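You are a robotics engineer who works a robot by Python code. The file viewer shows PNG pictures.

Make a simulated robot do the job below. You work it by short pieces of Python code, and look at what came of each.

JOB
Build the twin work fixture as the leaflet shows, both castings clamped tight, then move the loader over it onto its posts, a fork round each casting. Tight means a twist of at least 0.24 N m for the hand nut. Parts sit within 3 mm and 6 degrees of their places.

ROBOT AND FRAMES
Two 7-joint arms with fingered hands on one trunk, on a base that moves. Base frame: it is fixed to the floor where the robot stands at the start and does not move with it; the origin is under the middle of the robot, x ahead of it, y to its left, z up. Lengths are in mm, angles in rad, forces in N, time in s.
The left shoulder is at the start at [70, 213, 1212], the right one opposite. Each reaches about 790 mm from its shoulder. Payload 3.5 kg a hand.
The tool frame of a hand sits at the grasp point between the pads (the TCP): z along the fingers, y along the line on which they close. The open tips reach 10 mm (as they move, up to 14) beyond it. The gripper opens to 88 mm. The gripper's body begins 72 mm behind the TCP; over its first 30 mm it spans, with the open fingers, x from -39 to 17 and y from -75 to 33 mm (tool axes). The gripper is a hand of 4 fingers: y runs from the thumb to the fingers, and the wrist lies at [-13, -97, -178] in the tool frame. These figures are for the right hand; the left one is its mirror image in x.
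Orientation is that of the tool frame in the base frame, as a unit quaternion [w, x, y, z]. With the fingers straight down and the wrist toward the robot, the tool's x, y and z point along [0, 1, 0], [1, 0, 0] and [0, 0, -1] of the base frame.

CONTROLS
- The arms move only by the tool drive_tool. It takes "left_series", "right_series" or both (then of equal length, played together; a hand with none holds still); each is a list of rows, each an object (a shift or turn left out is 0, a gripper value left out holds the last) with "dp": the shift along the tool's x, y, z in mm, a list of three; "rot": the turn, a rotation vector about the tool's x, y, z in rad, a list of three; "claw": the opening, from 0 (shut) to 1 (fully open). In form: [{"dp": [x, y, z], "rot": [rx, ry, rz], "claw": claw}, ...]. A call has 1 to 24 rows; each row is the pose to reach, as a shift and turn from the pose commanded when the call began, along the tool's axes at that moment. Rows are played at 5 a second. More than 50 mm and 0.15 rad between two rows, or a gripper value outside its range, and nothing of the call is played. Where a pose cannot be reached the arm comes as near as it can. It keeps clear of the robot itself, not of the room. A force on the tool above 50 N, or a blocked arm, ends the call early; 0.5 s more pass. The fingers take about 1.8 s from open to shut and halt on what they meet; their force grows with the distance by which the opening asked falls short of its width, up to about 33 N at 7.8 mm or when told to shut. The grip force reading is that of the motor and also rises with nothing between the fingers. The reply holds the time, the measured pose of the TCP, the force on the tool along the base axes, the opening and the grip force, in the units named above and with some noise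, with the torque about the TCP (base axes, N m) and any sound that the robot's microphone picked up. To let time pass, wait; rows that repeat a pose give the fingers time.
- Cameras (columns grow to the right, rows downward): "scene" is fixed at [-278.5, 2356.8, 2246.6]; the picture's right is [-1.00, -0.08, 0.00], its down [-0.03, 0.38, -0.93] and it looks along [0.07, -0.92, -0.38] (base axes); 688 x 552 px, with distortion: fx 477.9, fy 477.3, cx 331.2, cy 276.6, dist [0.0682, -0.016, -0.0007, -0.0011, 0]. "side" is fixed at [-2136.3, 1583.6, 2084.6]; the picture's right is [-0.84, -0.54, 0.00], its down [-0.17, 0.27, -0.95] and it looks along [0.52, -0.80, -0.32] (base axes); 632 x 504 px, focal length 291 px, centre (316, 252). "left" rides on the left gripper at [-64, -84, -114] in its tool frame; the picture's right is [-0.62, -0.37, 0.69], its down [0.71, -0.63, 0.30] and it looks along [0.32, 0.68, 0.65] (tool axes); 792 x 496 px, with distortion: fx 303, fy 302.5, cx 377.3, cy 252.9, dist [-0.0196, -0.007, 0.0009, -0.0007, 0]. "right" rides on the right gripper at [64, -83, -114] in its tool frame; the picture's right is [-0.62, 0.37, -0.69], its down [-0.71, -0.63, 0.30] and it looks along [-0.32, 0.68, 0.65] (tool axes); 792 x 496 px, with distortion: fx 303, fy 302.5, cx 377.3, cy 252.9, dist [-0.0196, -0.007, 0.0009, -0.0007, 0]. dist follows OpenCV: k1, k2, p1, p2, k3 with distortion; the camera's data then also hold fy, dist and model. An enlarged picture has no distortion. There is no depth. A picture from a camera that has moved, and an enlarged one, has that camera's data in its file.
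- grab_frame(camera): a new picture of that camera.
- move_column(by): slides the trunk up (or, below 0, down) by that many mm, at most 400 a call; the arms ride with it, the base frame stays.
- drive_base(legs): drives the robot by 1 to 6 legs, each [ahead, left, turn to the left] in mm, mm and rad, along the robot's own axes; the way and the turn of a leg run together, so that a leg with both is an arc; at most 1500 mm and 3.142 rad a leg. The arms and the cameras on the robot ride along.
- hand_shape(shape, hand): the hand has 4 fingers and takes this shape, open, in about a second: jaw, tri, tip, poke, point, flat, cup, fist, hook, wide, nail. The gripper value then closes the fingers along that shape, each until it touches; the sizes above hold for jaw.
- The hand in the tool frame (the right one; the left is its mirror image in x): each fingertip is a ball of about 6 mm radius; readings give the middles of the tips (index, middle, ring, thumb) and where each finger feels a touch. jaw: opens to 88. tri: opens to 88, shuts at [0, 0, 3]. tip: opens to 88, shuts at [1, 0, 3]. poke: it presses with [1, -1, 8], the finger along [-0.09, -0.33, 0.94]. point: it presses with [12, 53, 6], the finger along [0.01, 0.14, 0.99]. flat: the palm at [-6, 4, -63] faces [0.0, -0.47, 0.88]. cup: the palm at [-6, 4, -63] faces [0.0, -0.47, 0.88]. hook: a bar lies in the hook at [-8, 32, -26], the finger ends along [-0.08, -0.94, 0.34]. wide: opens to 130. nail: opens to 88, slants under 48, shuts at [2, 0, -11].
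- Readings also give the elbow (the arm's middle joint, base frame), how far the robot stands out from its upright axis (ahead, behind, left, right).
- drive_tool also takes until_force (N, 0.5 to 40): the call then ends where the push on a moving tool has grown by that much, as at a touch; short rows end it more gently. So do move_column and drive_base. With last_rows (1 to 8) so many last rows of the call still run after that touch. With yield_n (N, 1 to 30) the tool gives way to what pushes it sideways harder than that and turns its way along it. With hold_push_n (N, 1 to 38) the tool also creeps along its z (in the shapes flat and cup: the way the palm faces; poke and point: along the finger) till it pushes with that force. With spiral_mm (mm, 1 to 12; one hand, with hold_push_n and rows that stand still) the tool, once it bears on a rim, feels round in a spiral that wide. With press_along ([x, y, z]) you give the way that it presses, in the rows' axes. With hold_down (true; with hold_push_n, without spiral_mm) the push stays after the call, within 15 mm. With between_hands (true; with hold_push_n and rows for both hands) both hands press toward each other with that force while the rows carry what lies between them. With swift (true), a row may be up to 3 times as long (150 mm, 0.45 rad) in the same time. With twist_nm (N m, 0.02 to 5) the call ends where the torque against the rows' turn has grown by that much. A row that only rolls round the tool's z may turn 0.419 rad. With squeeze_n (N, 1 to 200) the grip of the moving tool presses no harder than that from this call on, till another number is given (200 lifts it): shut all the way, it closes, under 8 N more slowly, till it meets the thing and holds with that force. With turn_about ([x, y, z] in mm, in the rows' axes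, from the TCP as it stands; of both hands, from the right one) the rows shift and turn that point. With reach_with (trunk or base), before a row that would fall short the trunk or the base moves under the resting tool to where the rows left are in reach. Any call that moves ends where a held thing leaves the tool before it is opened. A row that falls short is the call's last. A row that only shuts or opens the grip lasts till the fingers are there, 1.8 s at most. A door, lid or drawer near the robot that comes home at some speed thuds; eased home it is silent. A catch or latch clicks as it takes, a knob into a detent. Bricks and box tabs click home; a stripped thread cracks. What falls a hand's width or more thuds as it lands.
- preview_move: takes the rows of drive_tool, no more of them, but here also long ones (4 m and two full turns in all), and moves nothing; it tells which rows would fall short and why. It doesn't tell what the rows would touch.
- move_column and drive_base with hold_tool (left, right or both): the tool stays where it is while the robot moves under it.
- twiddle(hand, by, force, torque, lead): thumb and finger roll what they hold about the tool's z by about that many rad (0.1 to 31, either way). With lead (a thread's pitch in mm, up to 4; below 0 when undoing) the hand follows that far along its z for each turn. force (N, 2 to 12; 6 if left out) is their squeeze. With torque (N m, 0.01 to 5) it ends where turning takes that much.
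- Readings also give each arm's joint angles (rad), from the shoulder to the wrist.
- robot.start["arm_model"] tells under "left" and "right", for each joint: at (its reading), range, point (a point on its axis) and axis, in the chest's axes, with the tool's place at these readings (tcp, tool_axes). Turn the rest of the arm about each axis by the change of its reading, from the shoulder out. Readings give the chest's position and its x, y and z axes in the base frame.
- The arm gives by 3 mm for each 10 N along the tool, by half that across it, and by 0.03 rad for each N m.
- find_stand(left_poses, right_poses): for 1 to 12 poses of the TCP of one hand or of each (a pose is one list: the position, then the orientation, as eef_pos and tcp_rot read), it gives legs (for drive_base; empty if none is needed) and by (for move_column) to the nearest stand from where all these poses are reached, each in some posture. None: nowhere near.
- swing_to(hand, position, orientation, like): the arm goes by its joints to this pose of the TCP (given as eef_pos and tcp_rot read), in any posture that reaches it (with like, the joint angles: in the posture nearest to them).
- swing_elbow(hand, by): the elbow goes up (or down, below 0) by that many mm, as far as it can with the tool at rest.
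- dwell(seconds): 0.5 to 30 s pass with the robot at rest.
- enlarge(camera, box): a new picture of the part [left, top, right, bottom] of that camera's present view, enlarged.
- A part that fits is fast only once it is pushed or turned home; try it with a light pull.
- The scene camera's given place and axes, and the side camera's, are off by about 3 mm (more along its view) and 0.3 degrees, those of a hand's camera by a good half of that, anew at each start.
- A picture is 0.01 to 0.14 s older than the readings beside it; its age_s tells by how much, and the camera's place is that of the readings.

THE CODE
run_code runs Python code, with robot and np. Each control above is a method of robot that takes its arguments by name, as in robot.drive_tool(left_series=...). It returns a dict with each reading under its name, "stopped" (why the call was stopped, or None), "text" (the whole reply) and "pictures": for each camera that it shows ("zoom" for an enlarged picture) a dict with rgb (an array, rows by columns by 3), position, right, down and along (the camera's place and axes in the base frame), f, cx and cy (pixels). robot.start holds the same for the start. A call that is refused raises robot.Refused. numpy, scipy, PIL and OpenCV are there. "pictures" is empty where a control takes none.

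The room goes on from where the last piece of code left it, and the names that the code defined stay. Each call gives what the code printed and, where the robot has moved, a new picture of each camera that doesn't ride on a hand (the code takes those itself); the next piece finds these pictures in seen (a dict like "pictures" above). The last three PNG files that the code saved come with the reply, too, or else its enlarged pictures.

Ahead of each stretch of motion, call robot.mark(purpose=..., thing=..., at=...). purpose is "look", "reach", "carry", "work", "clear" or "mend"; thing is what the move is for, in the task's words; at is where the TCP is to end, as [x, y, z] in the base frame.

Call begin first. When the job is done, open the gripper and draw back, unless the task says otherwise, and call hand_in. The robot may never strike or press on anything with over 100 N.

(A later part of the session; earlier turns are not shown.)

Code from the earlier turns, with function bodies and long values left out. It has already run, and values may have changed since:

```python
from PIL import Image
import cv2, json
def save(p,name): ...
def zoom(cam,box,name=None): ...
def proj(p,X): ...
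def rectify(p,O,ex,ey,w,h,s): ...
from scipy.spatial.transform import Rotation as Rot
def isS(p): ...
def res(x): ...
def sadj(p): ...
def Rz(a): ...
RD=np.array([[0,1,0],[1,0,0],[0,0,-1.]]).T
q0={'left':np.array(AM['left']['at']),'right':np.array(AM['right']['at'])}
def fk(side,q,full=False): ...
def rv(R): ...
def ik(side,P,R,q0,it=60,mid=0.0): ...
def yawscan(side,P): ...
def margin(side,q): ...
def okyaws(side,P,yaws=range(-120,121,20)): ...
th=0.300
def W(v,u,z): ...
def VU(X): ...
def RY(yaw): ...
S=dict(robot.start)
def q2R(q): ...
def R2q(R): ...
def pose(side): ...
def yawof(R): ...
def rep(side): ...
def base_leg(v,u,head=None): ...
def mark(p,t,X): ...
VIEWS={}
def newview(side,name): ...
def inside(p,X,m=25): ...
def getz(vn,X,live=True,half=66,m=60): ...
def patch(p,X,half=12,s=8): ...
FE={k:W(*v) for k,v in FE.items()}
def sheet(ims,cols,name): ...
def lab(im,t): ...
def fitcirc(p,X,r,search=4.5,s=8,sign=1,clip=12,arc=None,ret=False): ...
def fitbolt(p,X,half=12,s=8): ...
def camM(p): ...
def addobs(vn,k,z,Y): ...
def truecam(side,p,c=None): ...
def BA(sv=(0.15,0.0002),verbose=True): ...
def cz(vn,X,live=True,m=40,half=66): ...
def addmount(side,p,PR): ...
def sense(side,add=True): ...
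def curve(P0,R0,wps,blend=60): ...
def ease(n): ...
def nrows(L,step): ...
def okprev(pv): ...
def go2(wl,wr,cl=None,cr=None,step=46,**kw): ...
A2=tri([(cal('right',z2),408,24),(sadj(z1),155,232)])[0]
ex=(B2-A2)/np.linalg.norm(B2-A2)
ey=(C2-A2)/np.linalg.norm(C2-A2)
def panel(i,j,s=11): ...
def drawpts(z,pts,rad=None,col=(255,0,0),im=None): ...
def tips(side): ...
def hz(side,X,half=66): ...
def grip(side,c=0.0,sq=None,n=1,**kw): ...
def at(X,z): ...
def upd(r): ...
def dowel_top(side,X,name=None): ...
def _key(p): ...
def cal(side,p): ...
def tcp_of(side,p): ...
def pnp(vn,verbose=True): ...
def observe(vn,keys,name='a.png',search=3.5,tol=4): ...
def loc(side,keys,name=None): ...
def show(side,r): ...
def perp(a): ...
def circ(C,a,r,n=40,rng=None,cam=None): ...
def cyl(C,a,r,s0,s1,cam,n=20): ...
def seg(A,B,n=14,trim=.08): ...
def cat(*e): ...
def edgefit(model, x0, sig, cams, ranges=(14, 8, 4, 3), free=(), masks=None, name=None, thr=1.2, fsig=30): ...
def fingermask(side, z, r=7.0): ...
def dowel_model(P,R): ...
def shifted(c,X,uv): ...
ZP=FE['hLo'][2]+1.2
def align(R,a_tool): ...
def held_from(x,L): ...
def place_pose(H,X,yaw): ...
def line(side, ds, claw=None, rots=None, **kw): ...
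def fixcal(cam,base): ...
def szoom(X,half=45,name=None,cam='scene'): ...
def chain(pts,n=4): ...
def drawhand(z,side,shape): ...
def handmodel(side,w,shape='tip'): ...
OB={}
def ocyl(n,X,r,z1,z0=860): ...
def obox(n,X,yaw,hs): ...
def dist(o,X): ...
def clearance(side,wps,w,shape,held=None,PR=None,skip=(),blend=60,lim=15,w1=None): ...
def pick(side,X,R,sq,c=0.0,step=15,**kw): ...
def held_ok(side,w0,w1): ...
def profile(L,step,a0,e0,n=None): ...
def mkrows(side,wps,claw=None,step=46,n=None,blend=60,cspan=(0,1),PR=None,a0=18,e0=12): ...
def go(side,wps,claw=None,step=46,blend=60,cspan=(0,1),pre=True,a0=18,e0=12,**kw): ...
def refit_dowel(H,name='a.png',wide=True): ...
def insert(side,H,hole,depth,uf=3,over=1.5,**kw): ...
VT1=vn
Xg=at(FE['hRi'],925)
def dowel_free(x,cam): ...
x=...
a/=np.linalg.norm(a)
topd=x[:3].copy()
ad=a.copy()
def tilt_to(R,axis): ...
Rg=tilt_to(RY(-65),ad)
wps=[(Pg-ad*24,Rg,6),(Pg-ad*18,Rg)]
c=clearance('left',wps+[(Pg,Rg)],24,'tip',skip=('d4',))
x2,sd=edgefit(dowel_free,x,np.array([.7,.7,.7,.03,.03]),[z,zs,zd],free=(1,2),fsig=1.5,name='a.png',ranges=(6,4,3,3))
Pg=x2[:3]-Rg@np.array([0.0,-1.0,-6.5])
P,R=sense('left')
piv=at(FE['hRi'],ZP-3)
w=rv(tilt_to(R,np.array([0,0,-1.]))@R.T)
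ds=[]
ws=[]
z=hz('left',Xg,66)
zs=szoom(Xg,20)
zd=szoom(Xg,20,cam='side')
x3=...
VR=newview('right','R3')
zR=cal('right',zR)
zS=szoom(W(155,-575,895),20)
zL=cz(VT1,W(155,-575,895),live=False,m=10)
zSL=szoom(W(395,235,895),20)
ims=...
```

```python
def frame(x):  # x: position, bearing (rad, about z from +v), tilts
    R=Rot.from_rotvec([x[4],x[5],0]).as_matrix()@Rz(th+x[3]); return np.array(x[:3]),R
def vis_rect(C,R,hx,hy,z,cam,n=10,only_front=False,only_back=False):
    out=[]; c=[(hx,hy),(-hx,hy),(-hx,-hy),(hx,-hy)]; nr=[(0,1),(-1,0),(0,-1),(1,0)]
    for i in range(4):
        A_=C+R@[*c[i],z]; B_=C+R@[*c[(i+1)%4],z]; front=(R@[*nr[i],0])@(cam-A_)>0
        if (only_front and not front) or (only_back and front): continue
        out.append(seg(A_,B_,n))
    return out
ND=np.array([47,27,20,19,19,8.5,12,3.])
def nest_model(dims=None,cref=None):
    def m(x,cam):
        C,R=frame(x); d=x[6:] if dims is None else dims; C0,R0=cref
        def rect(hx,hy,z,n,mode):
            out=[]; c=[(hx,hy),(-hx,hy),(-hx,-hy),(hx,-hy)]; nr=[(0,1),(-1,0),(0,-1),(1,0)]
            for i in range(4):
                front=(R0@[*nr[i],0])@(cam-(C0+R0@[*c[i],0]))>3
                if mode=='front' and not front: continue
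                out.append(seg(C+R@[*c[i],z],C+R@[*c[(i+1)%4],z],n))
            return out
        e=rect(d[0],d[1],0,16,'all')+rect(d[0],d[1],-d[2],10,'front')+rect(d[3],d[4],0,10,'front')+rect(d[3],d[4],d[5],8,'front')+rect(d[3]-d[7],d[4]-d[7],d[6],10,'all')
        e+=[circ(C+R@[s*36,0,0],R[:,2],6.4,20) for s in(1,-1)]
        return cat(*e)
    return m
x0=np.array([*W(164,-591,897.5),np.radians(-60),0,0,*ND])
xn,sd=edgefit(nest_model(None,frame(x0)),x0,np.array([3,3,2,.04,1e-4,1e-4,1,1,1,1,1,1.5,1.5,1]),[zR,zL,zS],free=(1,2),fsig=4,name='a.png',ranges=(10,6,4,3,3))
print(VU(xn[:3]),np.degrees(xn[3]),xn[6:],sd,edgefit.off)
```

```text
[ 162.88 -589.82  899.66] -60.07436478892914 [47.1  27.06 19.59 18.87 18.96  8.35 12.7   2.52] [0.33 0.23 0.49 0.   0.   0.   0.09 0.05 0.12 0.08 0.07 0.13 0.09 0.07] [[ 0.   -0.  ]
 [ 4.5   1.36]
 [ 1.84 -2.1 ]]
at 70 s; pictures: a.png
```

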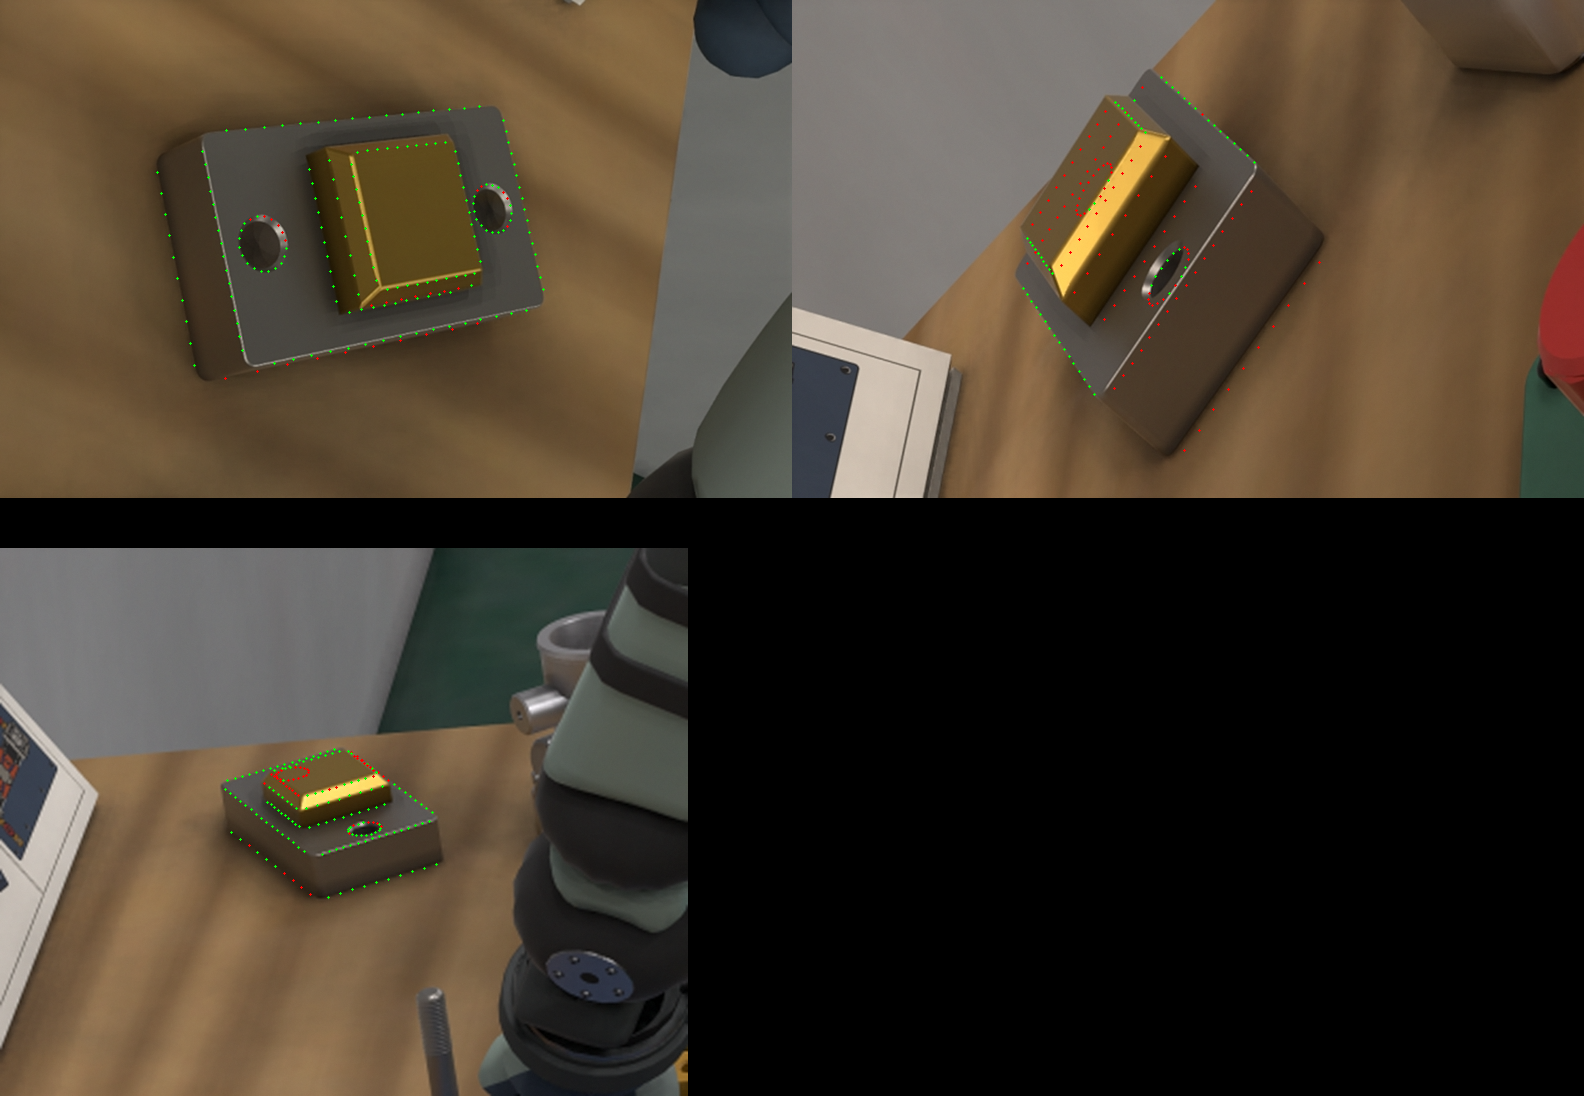

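```python
def reach(side,stand,v,u,z,yaw,cz=1211):
    P=np.array([v-stand[0],u-stand[1],z-cz],float); best=None
    for seed in(q0[side],np.array(S[side+'_joint angles'])):
        q,e,er=ik(side,P,Rz(np.radians(yaw))@RD,seed,it=50,mid=.2)
        if e<1 and er<.01:
            m=margin(side,q); best=m if best is None else max(best,m)
    return '  - ' if best is None else '%.2f'%best
jobs=[('nestL pick','left',402,220,890,-26),('nestL place-90','left',4,167,914,-90),('nestL place+90','left',4,167,914,90),('castL pick-90','left',240,420,950,-90),('castL pick-45','left',240,420,950,-45),('castL pick0','left',240,420,950,0),('castL place0','left',4,167,995,0),('castL place45','left',4,167,995,45),('castL place90','left',4,167,995,90),
('nestR pick','right',163,-590,890,-60),('nestR place-90','right',1,-169,914,-90),('nestR place90','right',1,-169,914,90),('castR pick-120','right',45,-570,950,-120),('castR place0','right',1,-169,995,0),
('heel2 pick','left',-14,407,970,-40),('heelR place','left',93,-169,975,-60),('heelR place-90','left',93,-169,975,-90),('heelL place-90','left',-88,168,975,-90),('heelL place90','left',-88,168,975,90),('strap pick-90','right',-10,-330,895,-90),('strap pick90','right',-10,-330,895,90),('strapL 90','right',-58,168,1020,90),('strapR -90','right',63,-169,1020,-90),('strapR 90','right',63,-169,1020,90),('nutL 60','right',-58,168,1030,60),('loader L','left',215,5,940,-10),('loader R','right',215,5,940,-10),('loader R30','right',215,5,940,30)]
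stands=[(-472,-90),(-290,0),(-270,0),(-290,60),(-400,0),(-400,40),(-430,0)]
print(' '*16,stands)
for j in jobs: print('%-16s'%j[0],'       '.join(reach(j[1],s,*j[2:]) for s in stands))
```

```text
[(-472, -90), (-290, 0), (-270, 0), (-290, 60), (-400, 0), (-400, 40), (-430, 0)]
nestL pick         -        0.65       0.69       0.55         -          -          - 
nestL place-90   0.87       0.15       0.07       0.12       0.55       0.53       0.68
nestL place+90   0.36       0.20       0.13       0.14       0.28       0.20       0.26
castL pick-90      -        0.55       0.66       0.81         -          -          - 
castL pick-45      -        0.80       0.72       0.73         -        0.56         - 
castL pick0        -        0.61       0.60       0.60       0.96       0.90       0.84
castL place0     0.32         -          -          -        0.03       0.06       0.14
castL place45    0.40         -          -          -        0.19       0.26       0.31
castL place90    0.38       0.09       0.02       0.22       0.29       0.21       0.28
nestR pick       0.46       0.69       0.66       0.81       0.77       0.53       0.46
nestR place-90   0.02       0.19       0.13       0.08       0.28       0.32       0.26
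nestR place90    0.84       0.13       0.06       0.20       0.54       0.57       0.66
castR pick-120   0.26       0.30       0.32       0.29       0.29       0.29       0.27
castR place0     0.41         -          -          -        0.02         -        0.14
heel2 pick       0.53       0.31       0.28       0.10       0.43       0.44       0.45
heelR place      0.33       0.23       0.23       0.10       0.20       0.09       0.17
heelR place-90   0.28       0.25       0.26       0.11       0.17       0.05       0.12
heelL place-90   0.49         -          -          -        0.13       0.11       0.25
heelL place90    0.32         -          -        0.02       0.17       0.23       0.28
strap pick-90    0.33       0.03         -        0.08       0.37       0.37       0.37
strap pick90     0.89       0.30       0.28       0.06       0.58       0.48       0.65
strapL 90        0.05       0.30       0.27       0.20       0.38       0.51       0.37
strapR -90         -        0.27       0.24       0.21       0.24       0.29       0.21
strapR 90        0.82       0.27       0.19       0.34       0.74       0.75       0.81
nutL 60          0.04       0.14       0.10       0.11       0.30       0.43       0.32
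loader L         0.41       0.38       0.38       0.25       0.33       0.23       0.29
loader R           -        0.28       0.26       0.45       0.23       0.35       0.17
loader R30         -        0.62       0.63       0.61       0.50       0.60       0.43
at 70 s; pictures: none, as the robot has not moved
```

```python
def PO(v,u,z,yaw): return [float(a) for a in W(v,u,z)]+[float(a) for a in R2q(RY(yaw))]
Lp=[PO(402,220,890,-26),PO(4,167,914,-90),PO(240,420,950,-90)]
Rp=[PO(163,-590,890,-60),PO(1,-169,914,-90),PO(45,-570,950,-120)]
r=robot.find_stand(left_poses=Lp,right_poses=Rp); print(r['text'])
for s in[(-300,0),(-310,0),(-320,0),(-300,20),(-310,20)]:
    print(s,[reach(j[1],s,*j[2:]) for j in jobs if j[0] in('nestL pick','nestL place-90','castL pick-90','nestR pick','nestR place-90','castR pick-120')])
_=szoom(W(240,420,930),20,'a.png'); _=szoom(W(240,420,930),20,'b.png','side')
```

```text
legs: [[225.0, 75.0, 0.0]]
by: 0.0
(-300, 0) ['0.63', '0.18', '0.46', '0.70', '0.23', '0.30']
(-310, 0) ['0.47', '0.22', '0.32', '0.71', '0.26', '0.30']
(-320, 0) ['  - ', '0.26', '  - ', '0.72', '0.28', '0.30']
(-300, 20) ['0.60', '0.17', '0.59', '0.74', '0.18', '0.29']
(-310, 20) ['0.51', '0.21', '0.48', '0.75', '0.22', '0.29']
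at 70 s; pictures: scene, side, a.png, b.png
```

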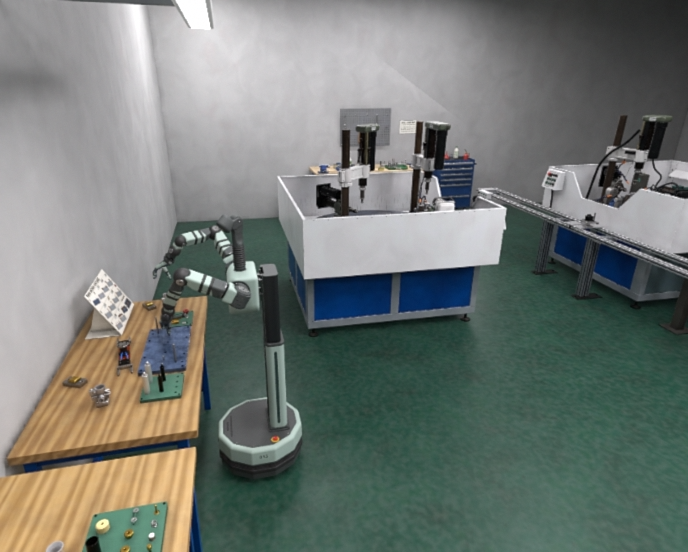

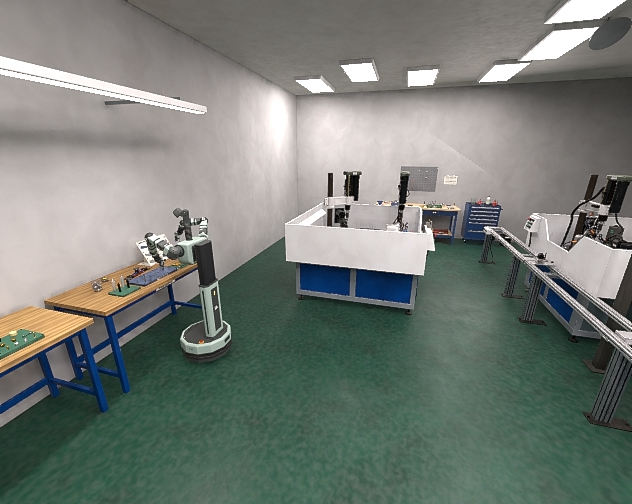

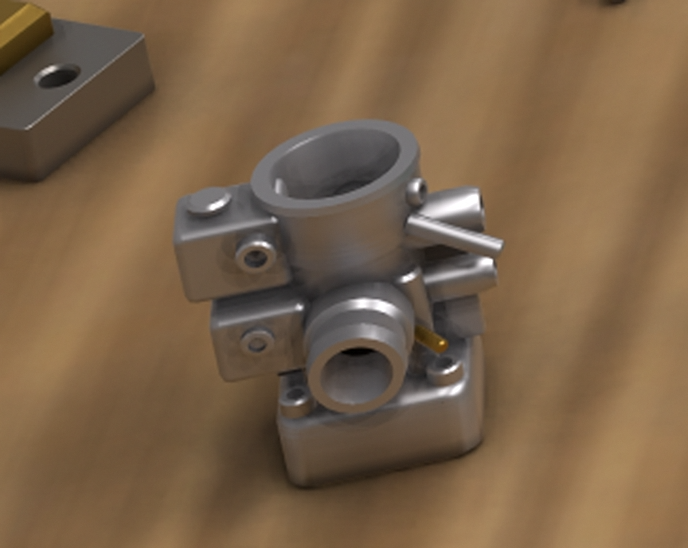

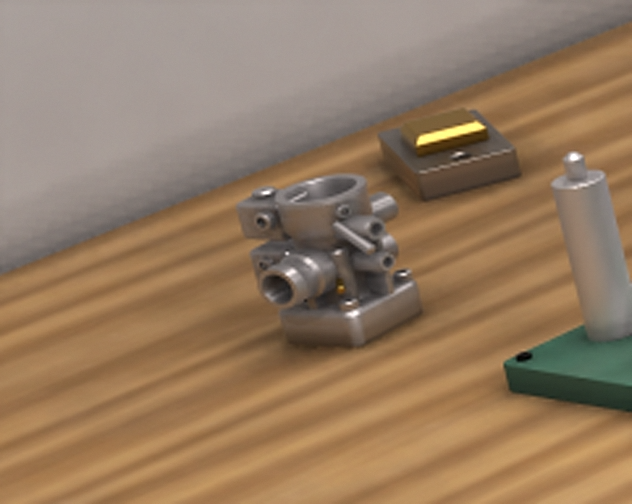

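```python
P,R=sense('left')
wps=[(at(P,985),R,30),(W(20,-40,1050),RY(-52),80),(W(125,115,1055),RY(-28))]
c=clearance('left',wps,24,'tip'); assert c>1.5
mark('clear','dowel',at(P,985))
r=grip('left',.29)
mark('reach','nest',W(402,220,890))
r=go('left',wps,step=48,a0=8)
zs=szoom(at(FE['hRi'],915),20); zd=szoom(at(FE['hRi'],915),20,cam='side')
for k in('hRi','hRo'):
    x3,sd=edgefit(dowel_free,np.array([*at(FE[k],926.3),0,0]),np.array([.5,.5,2,.01,.01]),[zs,zd],name='a.png',ranges=(5,4,3)); print(k,VU(x3[:3]),np.degrees(x3[3:]),VU(FE[k]))
V=newview('left','L%d'%(len(VIEWS)+10)); save(V['full'],'b.png')
```

```text
clearance {'studR': (14.1, '0%', [25, 30, -65]), 'd4': (5.7, '0%', [0, -18, 2]), 'plate': (9.4, '0%', [0, 18, 2])}
left vuz [   2.82 -131.51  920.38] yaw -65.1 tilt [-0.36  0.16] F [-0.21 -0.35  0.1 ] M [0.0, 0.02, 0.0] w 27.0 gf 0.0 stop: None t 71.8
    left_mean force : [0.32, -1.12, 0.54]
[[-0.2, 18.7, 2.6], [7.1, -3.3, -40.1], [20.8, -5.9, -47.1], [0.4, -19.7, 2.7]]
left vuz [ 122.94  112.83 1054.21] yaw -28.1 tilt [ 0.03 -0.14] F [-0.08 -0.6  -0.1 ] M [-0.04, -0.02, 0.02] w 27.1 gf 0.1 stop: None t 75.2
hRi [   1.15 -132.6   927.01] [-0.11  0.11] [   1.34 -132.78  901.07]
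hRo [   0.19 -204.19  926.97] [-0.24  0.18] [   0.64 -204.71  901.07]
at 75 s; pictures: scene, side, a.png, b.png
```

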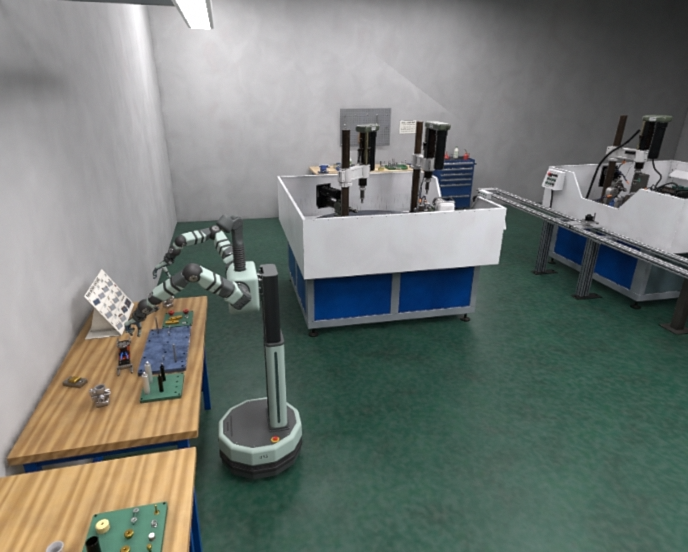

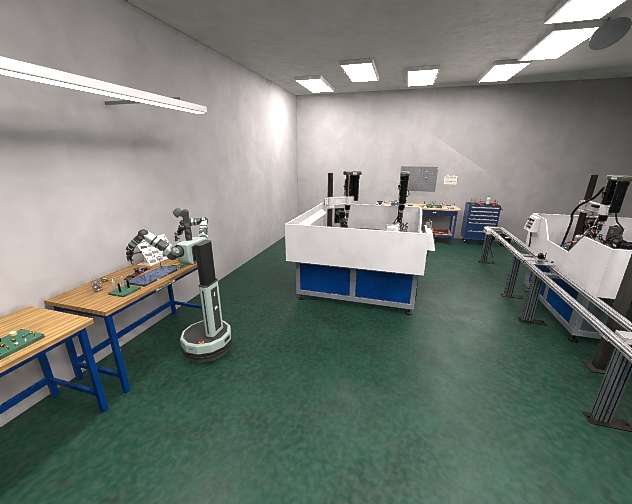

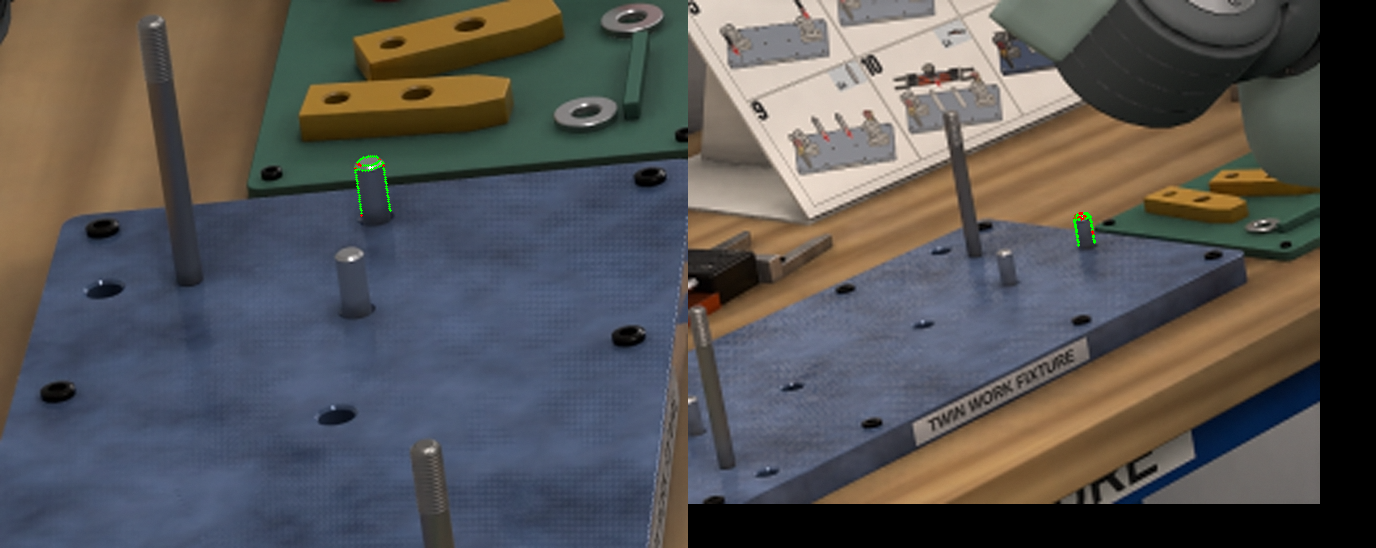

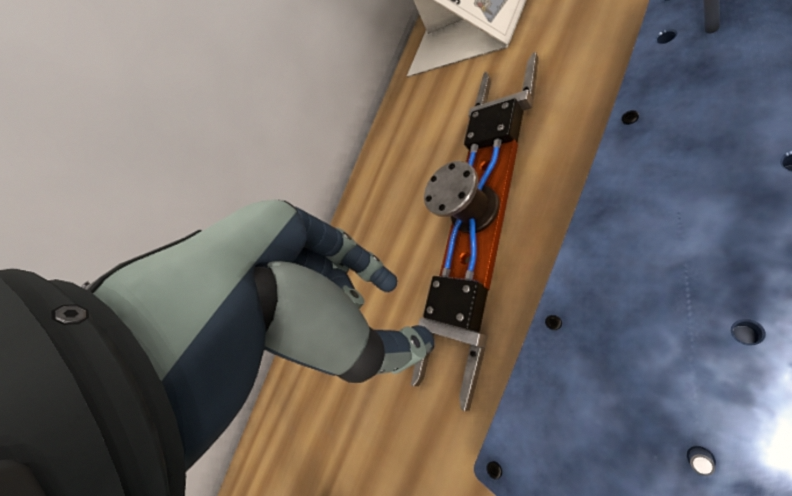

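```python
VLD=loc('left',['bFl','bFr','bFL','postL','heelR'])
for box in([400,150,532,233],[400,215,532,298],[400,265,532,348],[380,335,512,418],[430,85,562,168],[430,45,562,128]):
    VIEWS[VLD]['zooms'].append(zoom('left',box))
mark('reach','nest',W(402,220,890))
leg=base_leg(-290,5,0.300); print(leg)
r=upd(robot.drive_base(legs=[leg])); print(r['stopped'],VU(S['robot x, y, heading'][:2]+[0]),S['robot x, y, heading'])
r=upd(robot.hand_shape(shape='wide',hand='left')); r=upd(robot.hand_shape(shape='wide',hand='right'))
show('left',r); show('right',r); print(S['left_fingertips'],S['right_fingertips'])
VL=newview('left','L%d'%(len(VIEWS)+10)); VR=newview('right','R%d'%(len(VIEWS)+10)); save(VL['full'],'a.png'); save(VR['full'],'b.png')
P,R=sense('left'); _=szoom(P+[0,0,0],28,'c.png')
```

```text
L36 corr [-1.04 -0.37  0.63 -1.32  0.66 -0.53] {'bFl': 0.17, 'bFr': 0.11, 'bFL': 0.11, 'postL': 0.4, 'heelR': 0.06}
[185.47018486781963, 94.17599094064063, -0.008000000000000007]
None [-286.26    4.5     0.  ] [526.2, 65.7, 0.295]
left vuz [ 312.25  204.33 1055.48] yaw -28.4 tilt [ 0.11 -0.11] F [-0.28 -0.23  0.7 ] M [0.02, 0.0, 0.01] w 129.8 gf 0.1 stop: None t 79.4
right vuz [ 226.16 -361.19 1130.8 ] yaw -20.3 tilt [-0.03 -0.02] F [-0.9  0.8  0.1] M [0.0, 0.0, 0.02] w 128.5 gf 0.0 stop: None t 79.4
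[[-4.9, 70.2, -11.4], [9.5, 71.5, -10.8], [23.3, 70.5, -14.1], [0.1, -70.7, -12.5]] [[5.2, 70.0, -11.4], [-8.7, 72.2, -11.1], [-23.5, 69.2, -12.2], [-1.6, -70.1, -11.7]]
at 79 s; pictures: scene, side, a.png, b.png, c.png
```

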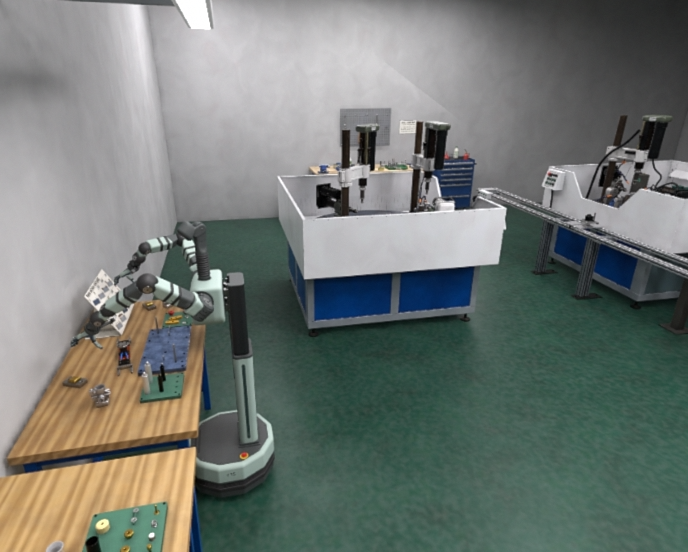

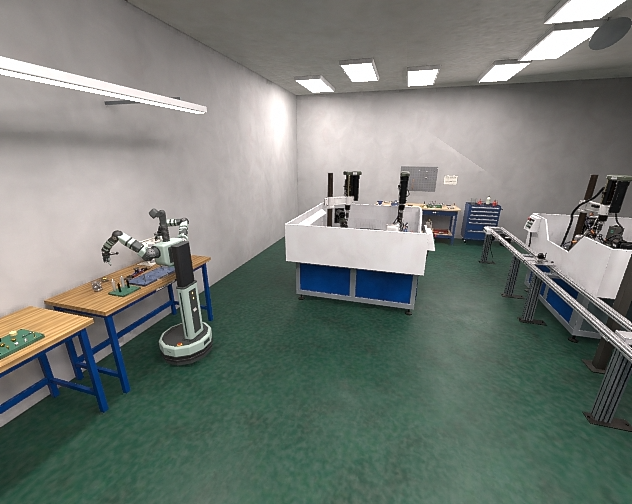

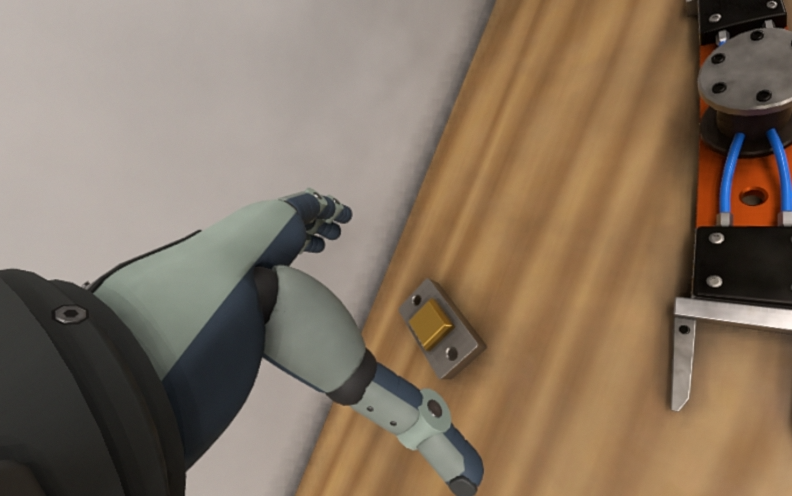

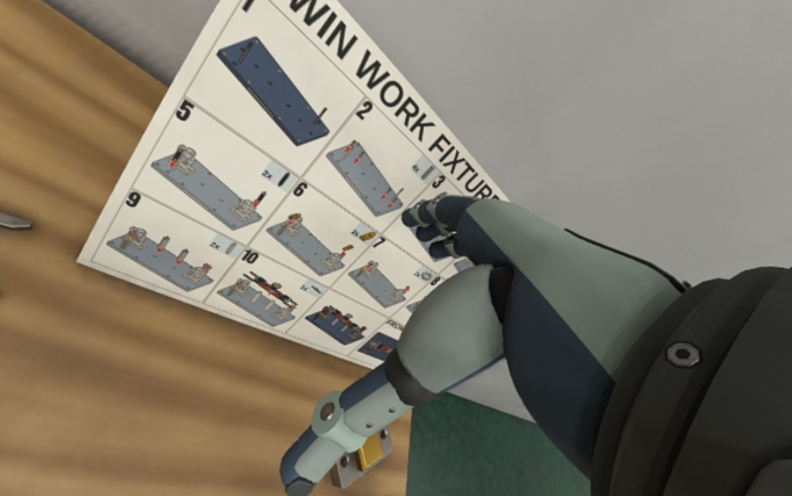

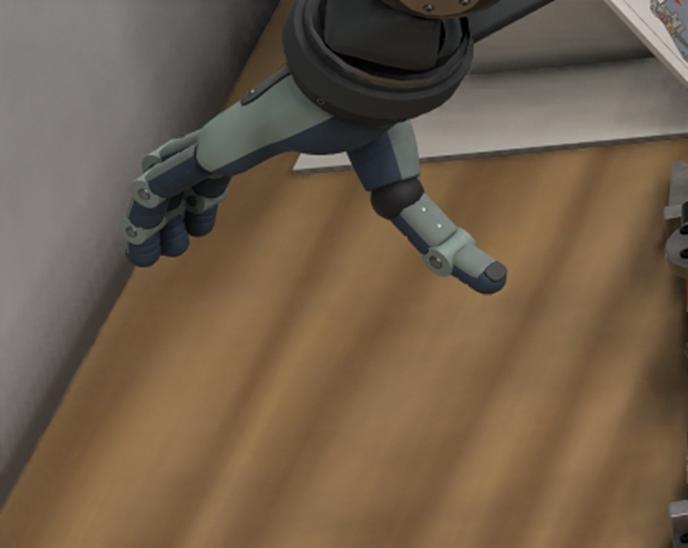

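```python
ND=np.array([47.05,27.05,19.8,18.9,18.9,8.4,12.7,2.5])
def fitnest(side,x0,name='a.png',extra=(),sig=(3,3,2,.04,1e-4,1e-4),half=90,ranges=(14,8,5,3,3),mask=None,fsig=3):
    sense(side); z=hz(side,x0[:3],half); cams=[z]+list(extra)
    x,sd=edgefit(nest_model(ND,frame(x0)),np.array(x0,float),np.array(sig),cams,free=tuple(range(1,len(cams))),fsig=fsig,name=name,ranges=ranges,masks=None if mask is None else [mask(z)]+[None]*len(extra))
    print('nest',VU(x[:3]),'bearing',np.degrees(x[3]),'tilt',np.degrees(x[4:6]),'sd',sd[:3],edgefit.off[1:].ravel()); return x
xL=fitnest('left',[*W(402,220,899),np.radians(-26),0,0],extra=[szoom(W(402,220,895),20),szoom(W(402,220,895),20,cam='side')],half=70)
xR=xn[:6].copy()
ocyl('castL',W(235,420,0),48,970); ocyl('castR',W(45,-570,0),48,970)
LF=('box',(A2+ex*210+ey*150),np.array([ex,ey,np.cross(ex,ey)]).T,np.array([212,152,3.])); OB['leaflet']=LF
obox('wall',W(560,0,1000),-.55,(40,1500,1000))
wl=[(at(xL[:3],985),RY(np.degrees(xL[3])),25),(at(xL[:3],940),RY(np.degrees(xL[3])))]
wr=[(at(xR[:3],1010),RY(np.degrees(xR[3])),40),(at(xR[:3],940),RY(np.degrees(xR[3])))]
clearance('left',wl+[(at(xL[:3],888),wl[-1][1])],125,'jaw',w1=110); clearance('right',wr+[(at(xR[:3],888),wr[-1][1])],125,'jaw',w1=110)
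```

```text
nest [400.66 221.89 899.95] bearing -26.84339897384775 tilt [-0. -0.] sd [0.17 0.08 0.26] [14.2   1.65  1.43  0.99]
clearance {'bench': (1.5, '100%', [-5, 60, 2])}
clearance {'bench': (1.5, '100%', [5, 60, 2])}
at 79 s; pictures: a.png
```

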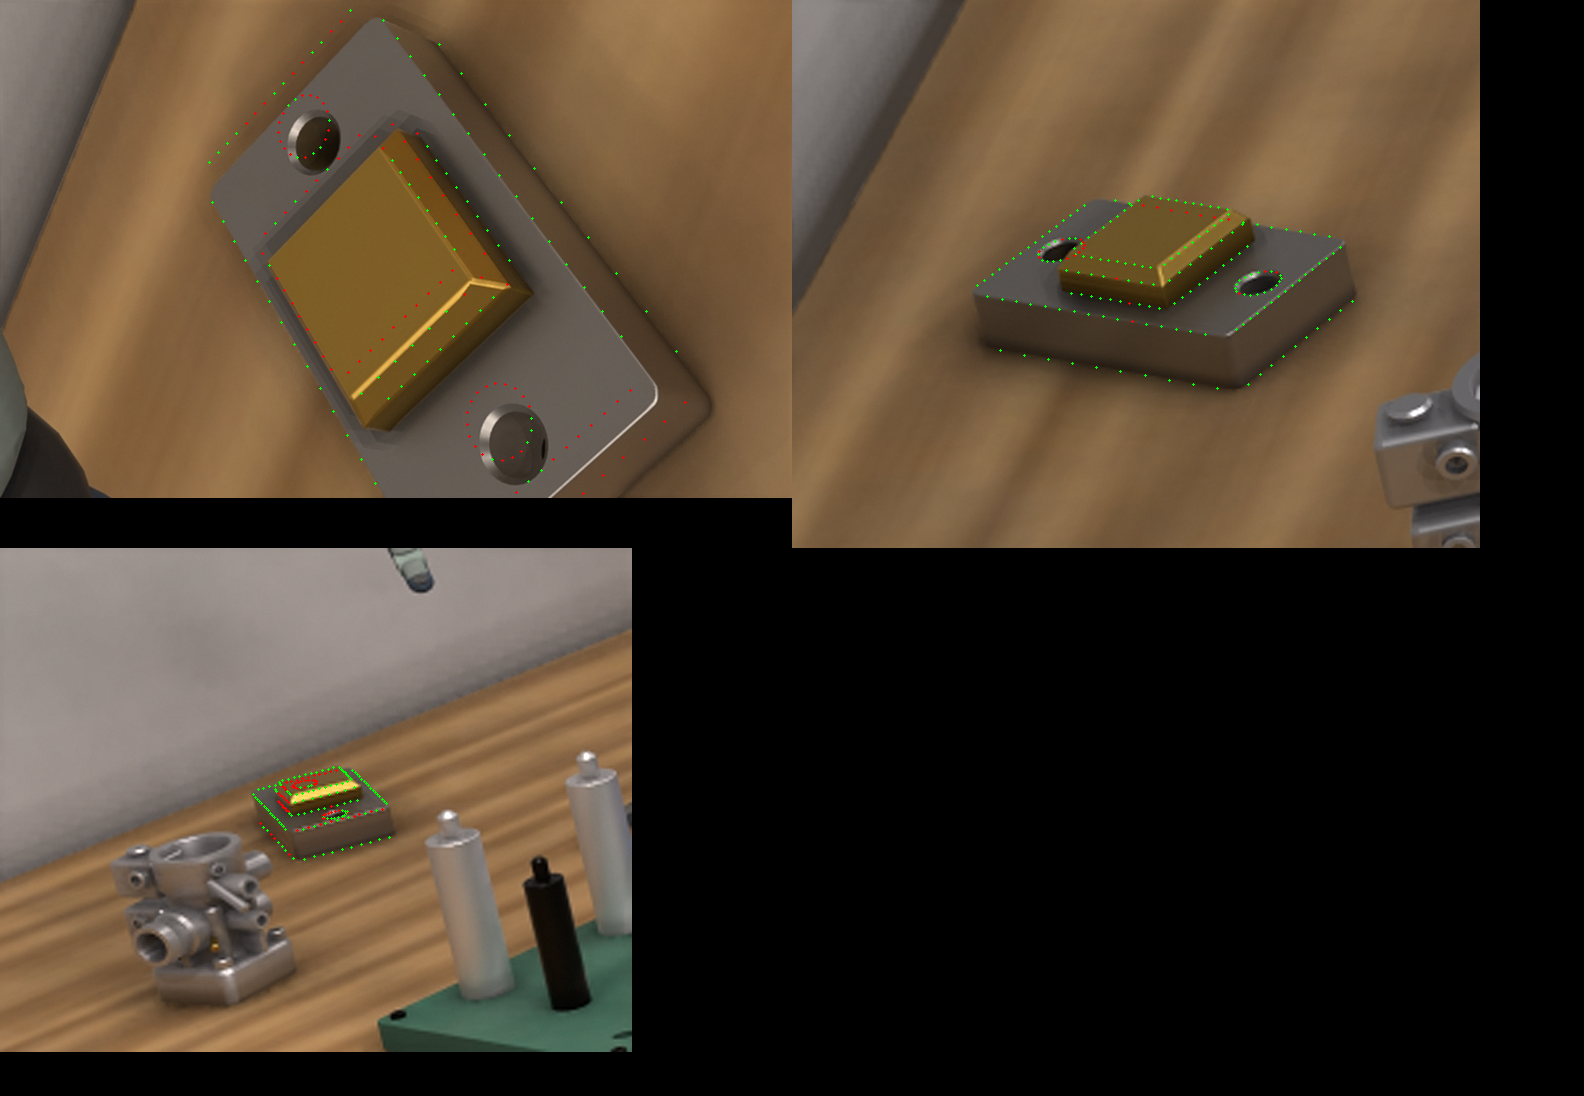

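```python
def nest_from_holes(z,x0,search=6):
    C,R=frame(x0); hs=[fitcirc(z,C+R@[s*36,0,-1.1],5.3,search=search,sign=0)[0] for s in(1,-1)]
    d=VU(hs[0])-VU(hs[1]); print('hole distance',np.linalg.norm(d))
    return np.array([*at((hs[0]+hs[1])/2,x0[2]),np.arctan2(d[1],d[0]),0,0])
z=hz('left',xL[:3],85); x0=nest_from_holes(z,xL)
xL=fitnest('left',x0,extra=[szoom(xL[:3],20)],half=85,ranges=(6,4,3,3))
wl=[(at(xL[:3],985),RY(np.degrees(xL[3])),25),(at(xL[:3],935),RY(np.degrees(xL[3])))]
wr=[(at(xR[:3],1010),RY(np.degrees(xR[3])),40),(at(xR[:3],935),RY(np.degrees(xR[3])))]
assert abs(VU(xL[:3])[0]-397)<3
r=go2(wl,wr,cl=112/130,cr=112/130)
print(S['left_fingertips'],S['right_fingertips'],S['left_joint angles'],S['right_joint angles'])
VL=newview('left','L%d'%(len(VIEWS)+10)); VR=newview('right','R%d'%(len(VIEWS)+10)); save(VL['full'],'b.png'); save(VR['full'],'c.png')
```

```text
hole distance 72.21516328946818
nest [396.55 223.96 899.92] bearing -26.787357012320815 tilt [-0. -0.] sd [0.11 0.06 0.19] [ 1.76 -0.55]
left vuz [396.95 223.56 934.43] yaw -27.0 tilt [-0.02 -0.09] F [ 0.47 -1.19 -0.3 ] M [-0.03, 0.01, 0.01] w 112.7 gf 0.1 stop: None t 82.5
right vuz [ 163.57 -592.9   937.89] yaw -59.9 tilt [-0.04  0.12] F [-0.45  0.56  1.1 ] M [0.01, 0.03, 0.0] w 112.3 gf 0.1 stop: None t 82.5
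[[-5.0, 62.2, -5.8], [9.1, 61.7, -3.6], [22.5, 61.6, -7.1], [0.1, -61.8, -6.7]] [[5.1, 60.2, -4.5], [-9.0, 62.2, -3.9], [-22.6, 61.5, -7.1], [-0.1, -62.2, -4.0]] [1.888, 0.286, 0.22, 1.031, -0.136, -0.356, -0.668] [2.389, 1.227, 0.316, 1.532, 0.908, 0.349, -0.332]
at 83 s; pictures: scene, side, a.png, b.png, c.png
```

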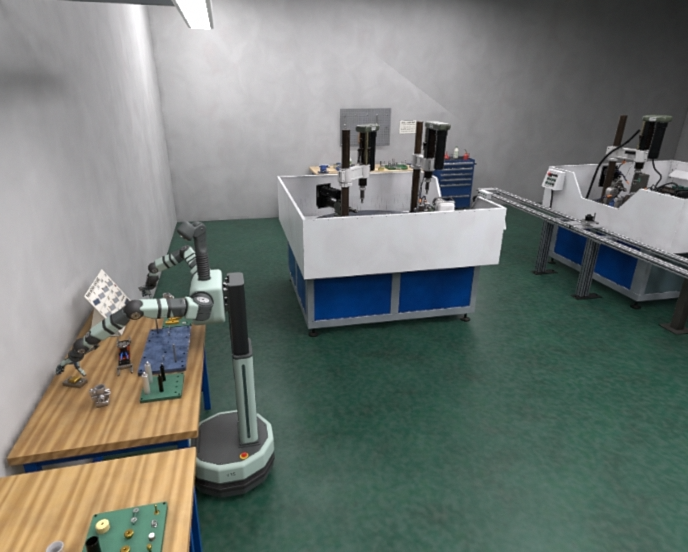

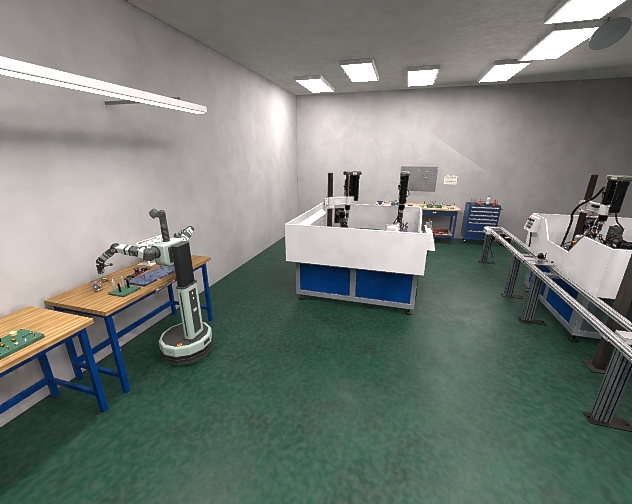

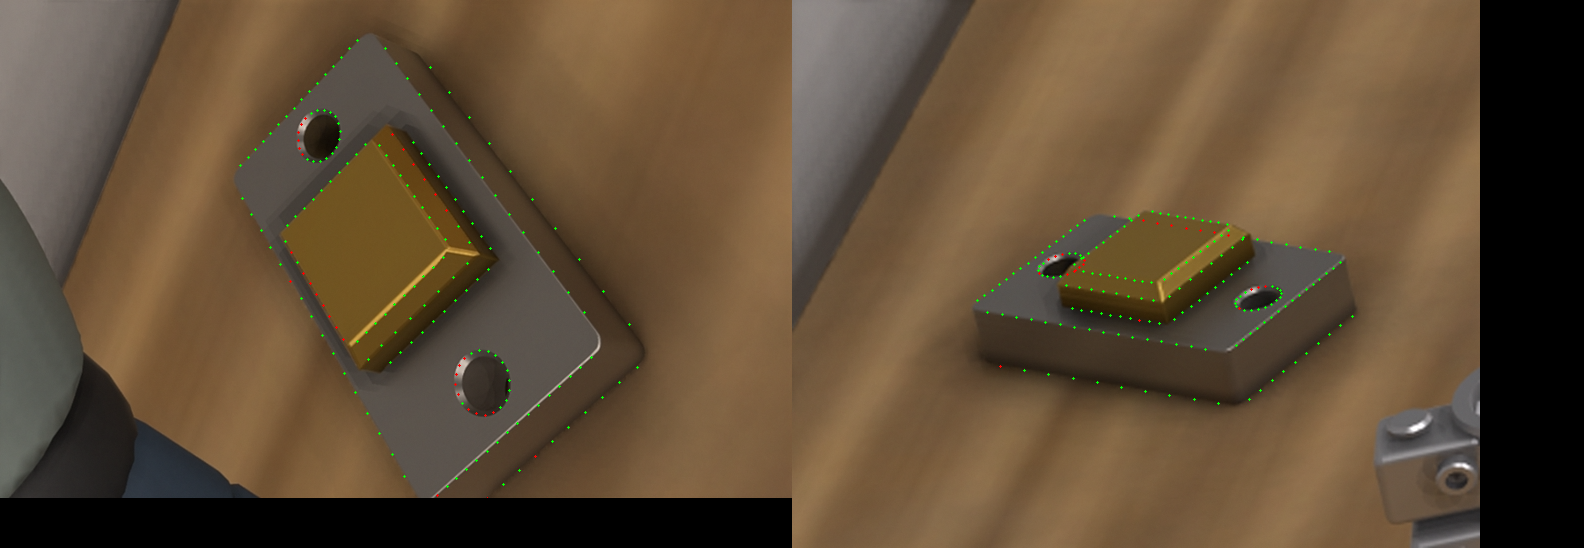

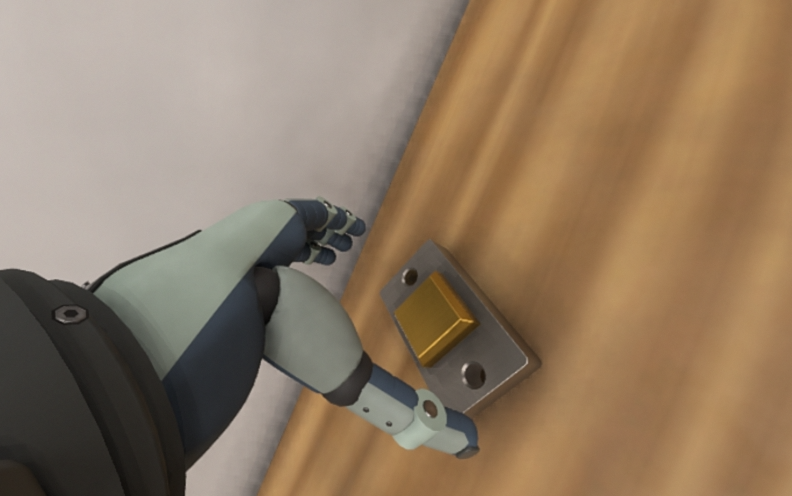

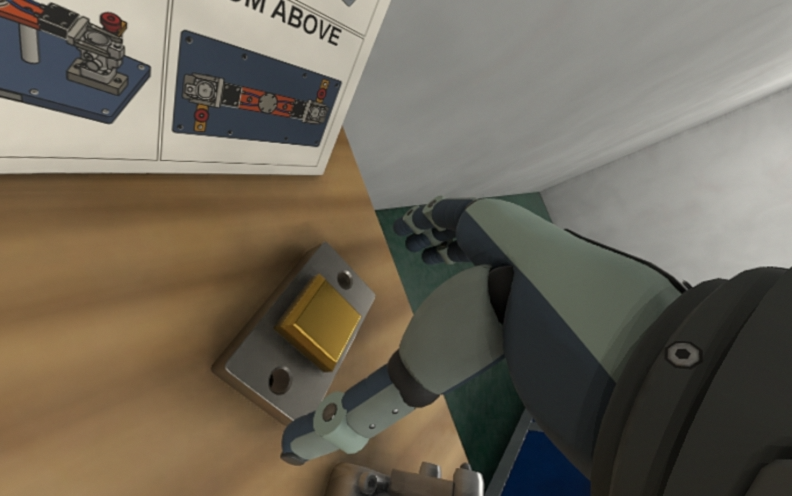

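```python
O=A2+ex*(4+3*101)+ey*(30+2*87)
pz=cal('right',zoom('right',[160,10,360,160])); TOPV=cv2.convertScaleAbs(rectify(pz,O+ey*25,ex,ey,104,54,14),alpha=1.3); Image.fromarray(TOPV).save('c.png')
def thumbmask(side):
    def f(z):
        P,R=sense(side); m=np.zeros(z['rgb'].shape[:2],np.uint8); t=np.array(S[side+'_fingertips'])[3]; sx=-1 if side=='left' else 1
        for s in chain([(*t,7),(*(t*.6+.4*np.array([8*sx,-33,-48])),10),(8*sx,-33,-48,12),(5*sx,-30,-80,16)],10):
            X=P+R@s[:3]; u,v=proj(z,X)[0]; cv2.circle(m,(int(u),int(v)),int(s[3]*z['f']/((X-z['position'])@z['along'])),1,-1)
        return m>0
    return f
sense('left'); xL=fitnest('left',nest_from_holes(hz('left',xL[:3],160),xL,3),'a.png',half=160,ranges=(6,4,3,3),mask=thumbmask('left'))
sense('right'); xR=fitnest('right',nest_from_holes(hz('right',xR[:3],160),xR,4),'b.png',half=160,ranges=(6,4,3,3),mask=thumbmask('right'))
```

```text
hole distance 71.47014827554479
nest [397.03 223.59 898.81] bearing -26.88376699301894 tilt [0. 0.] sd [0.06 0.04 0.12] []
hole distance 72.30516344969112
nest [ 162.35 -591.56  899.95] bearing -59.84685436611287 tilt [0. 0.] sd [0.03 0.07 0.13] []
at 83 s; pictures: c.png, a.png, b.png
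```

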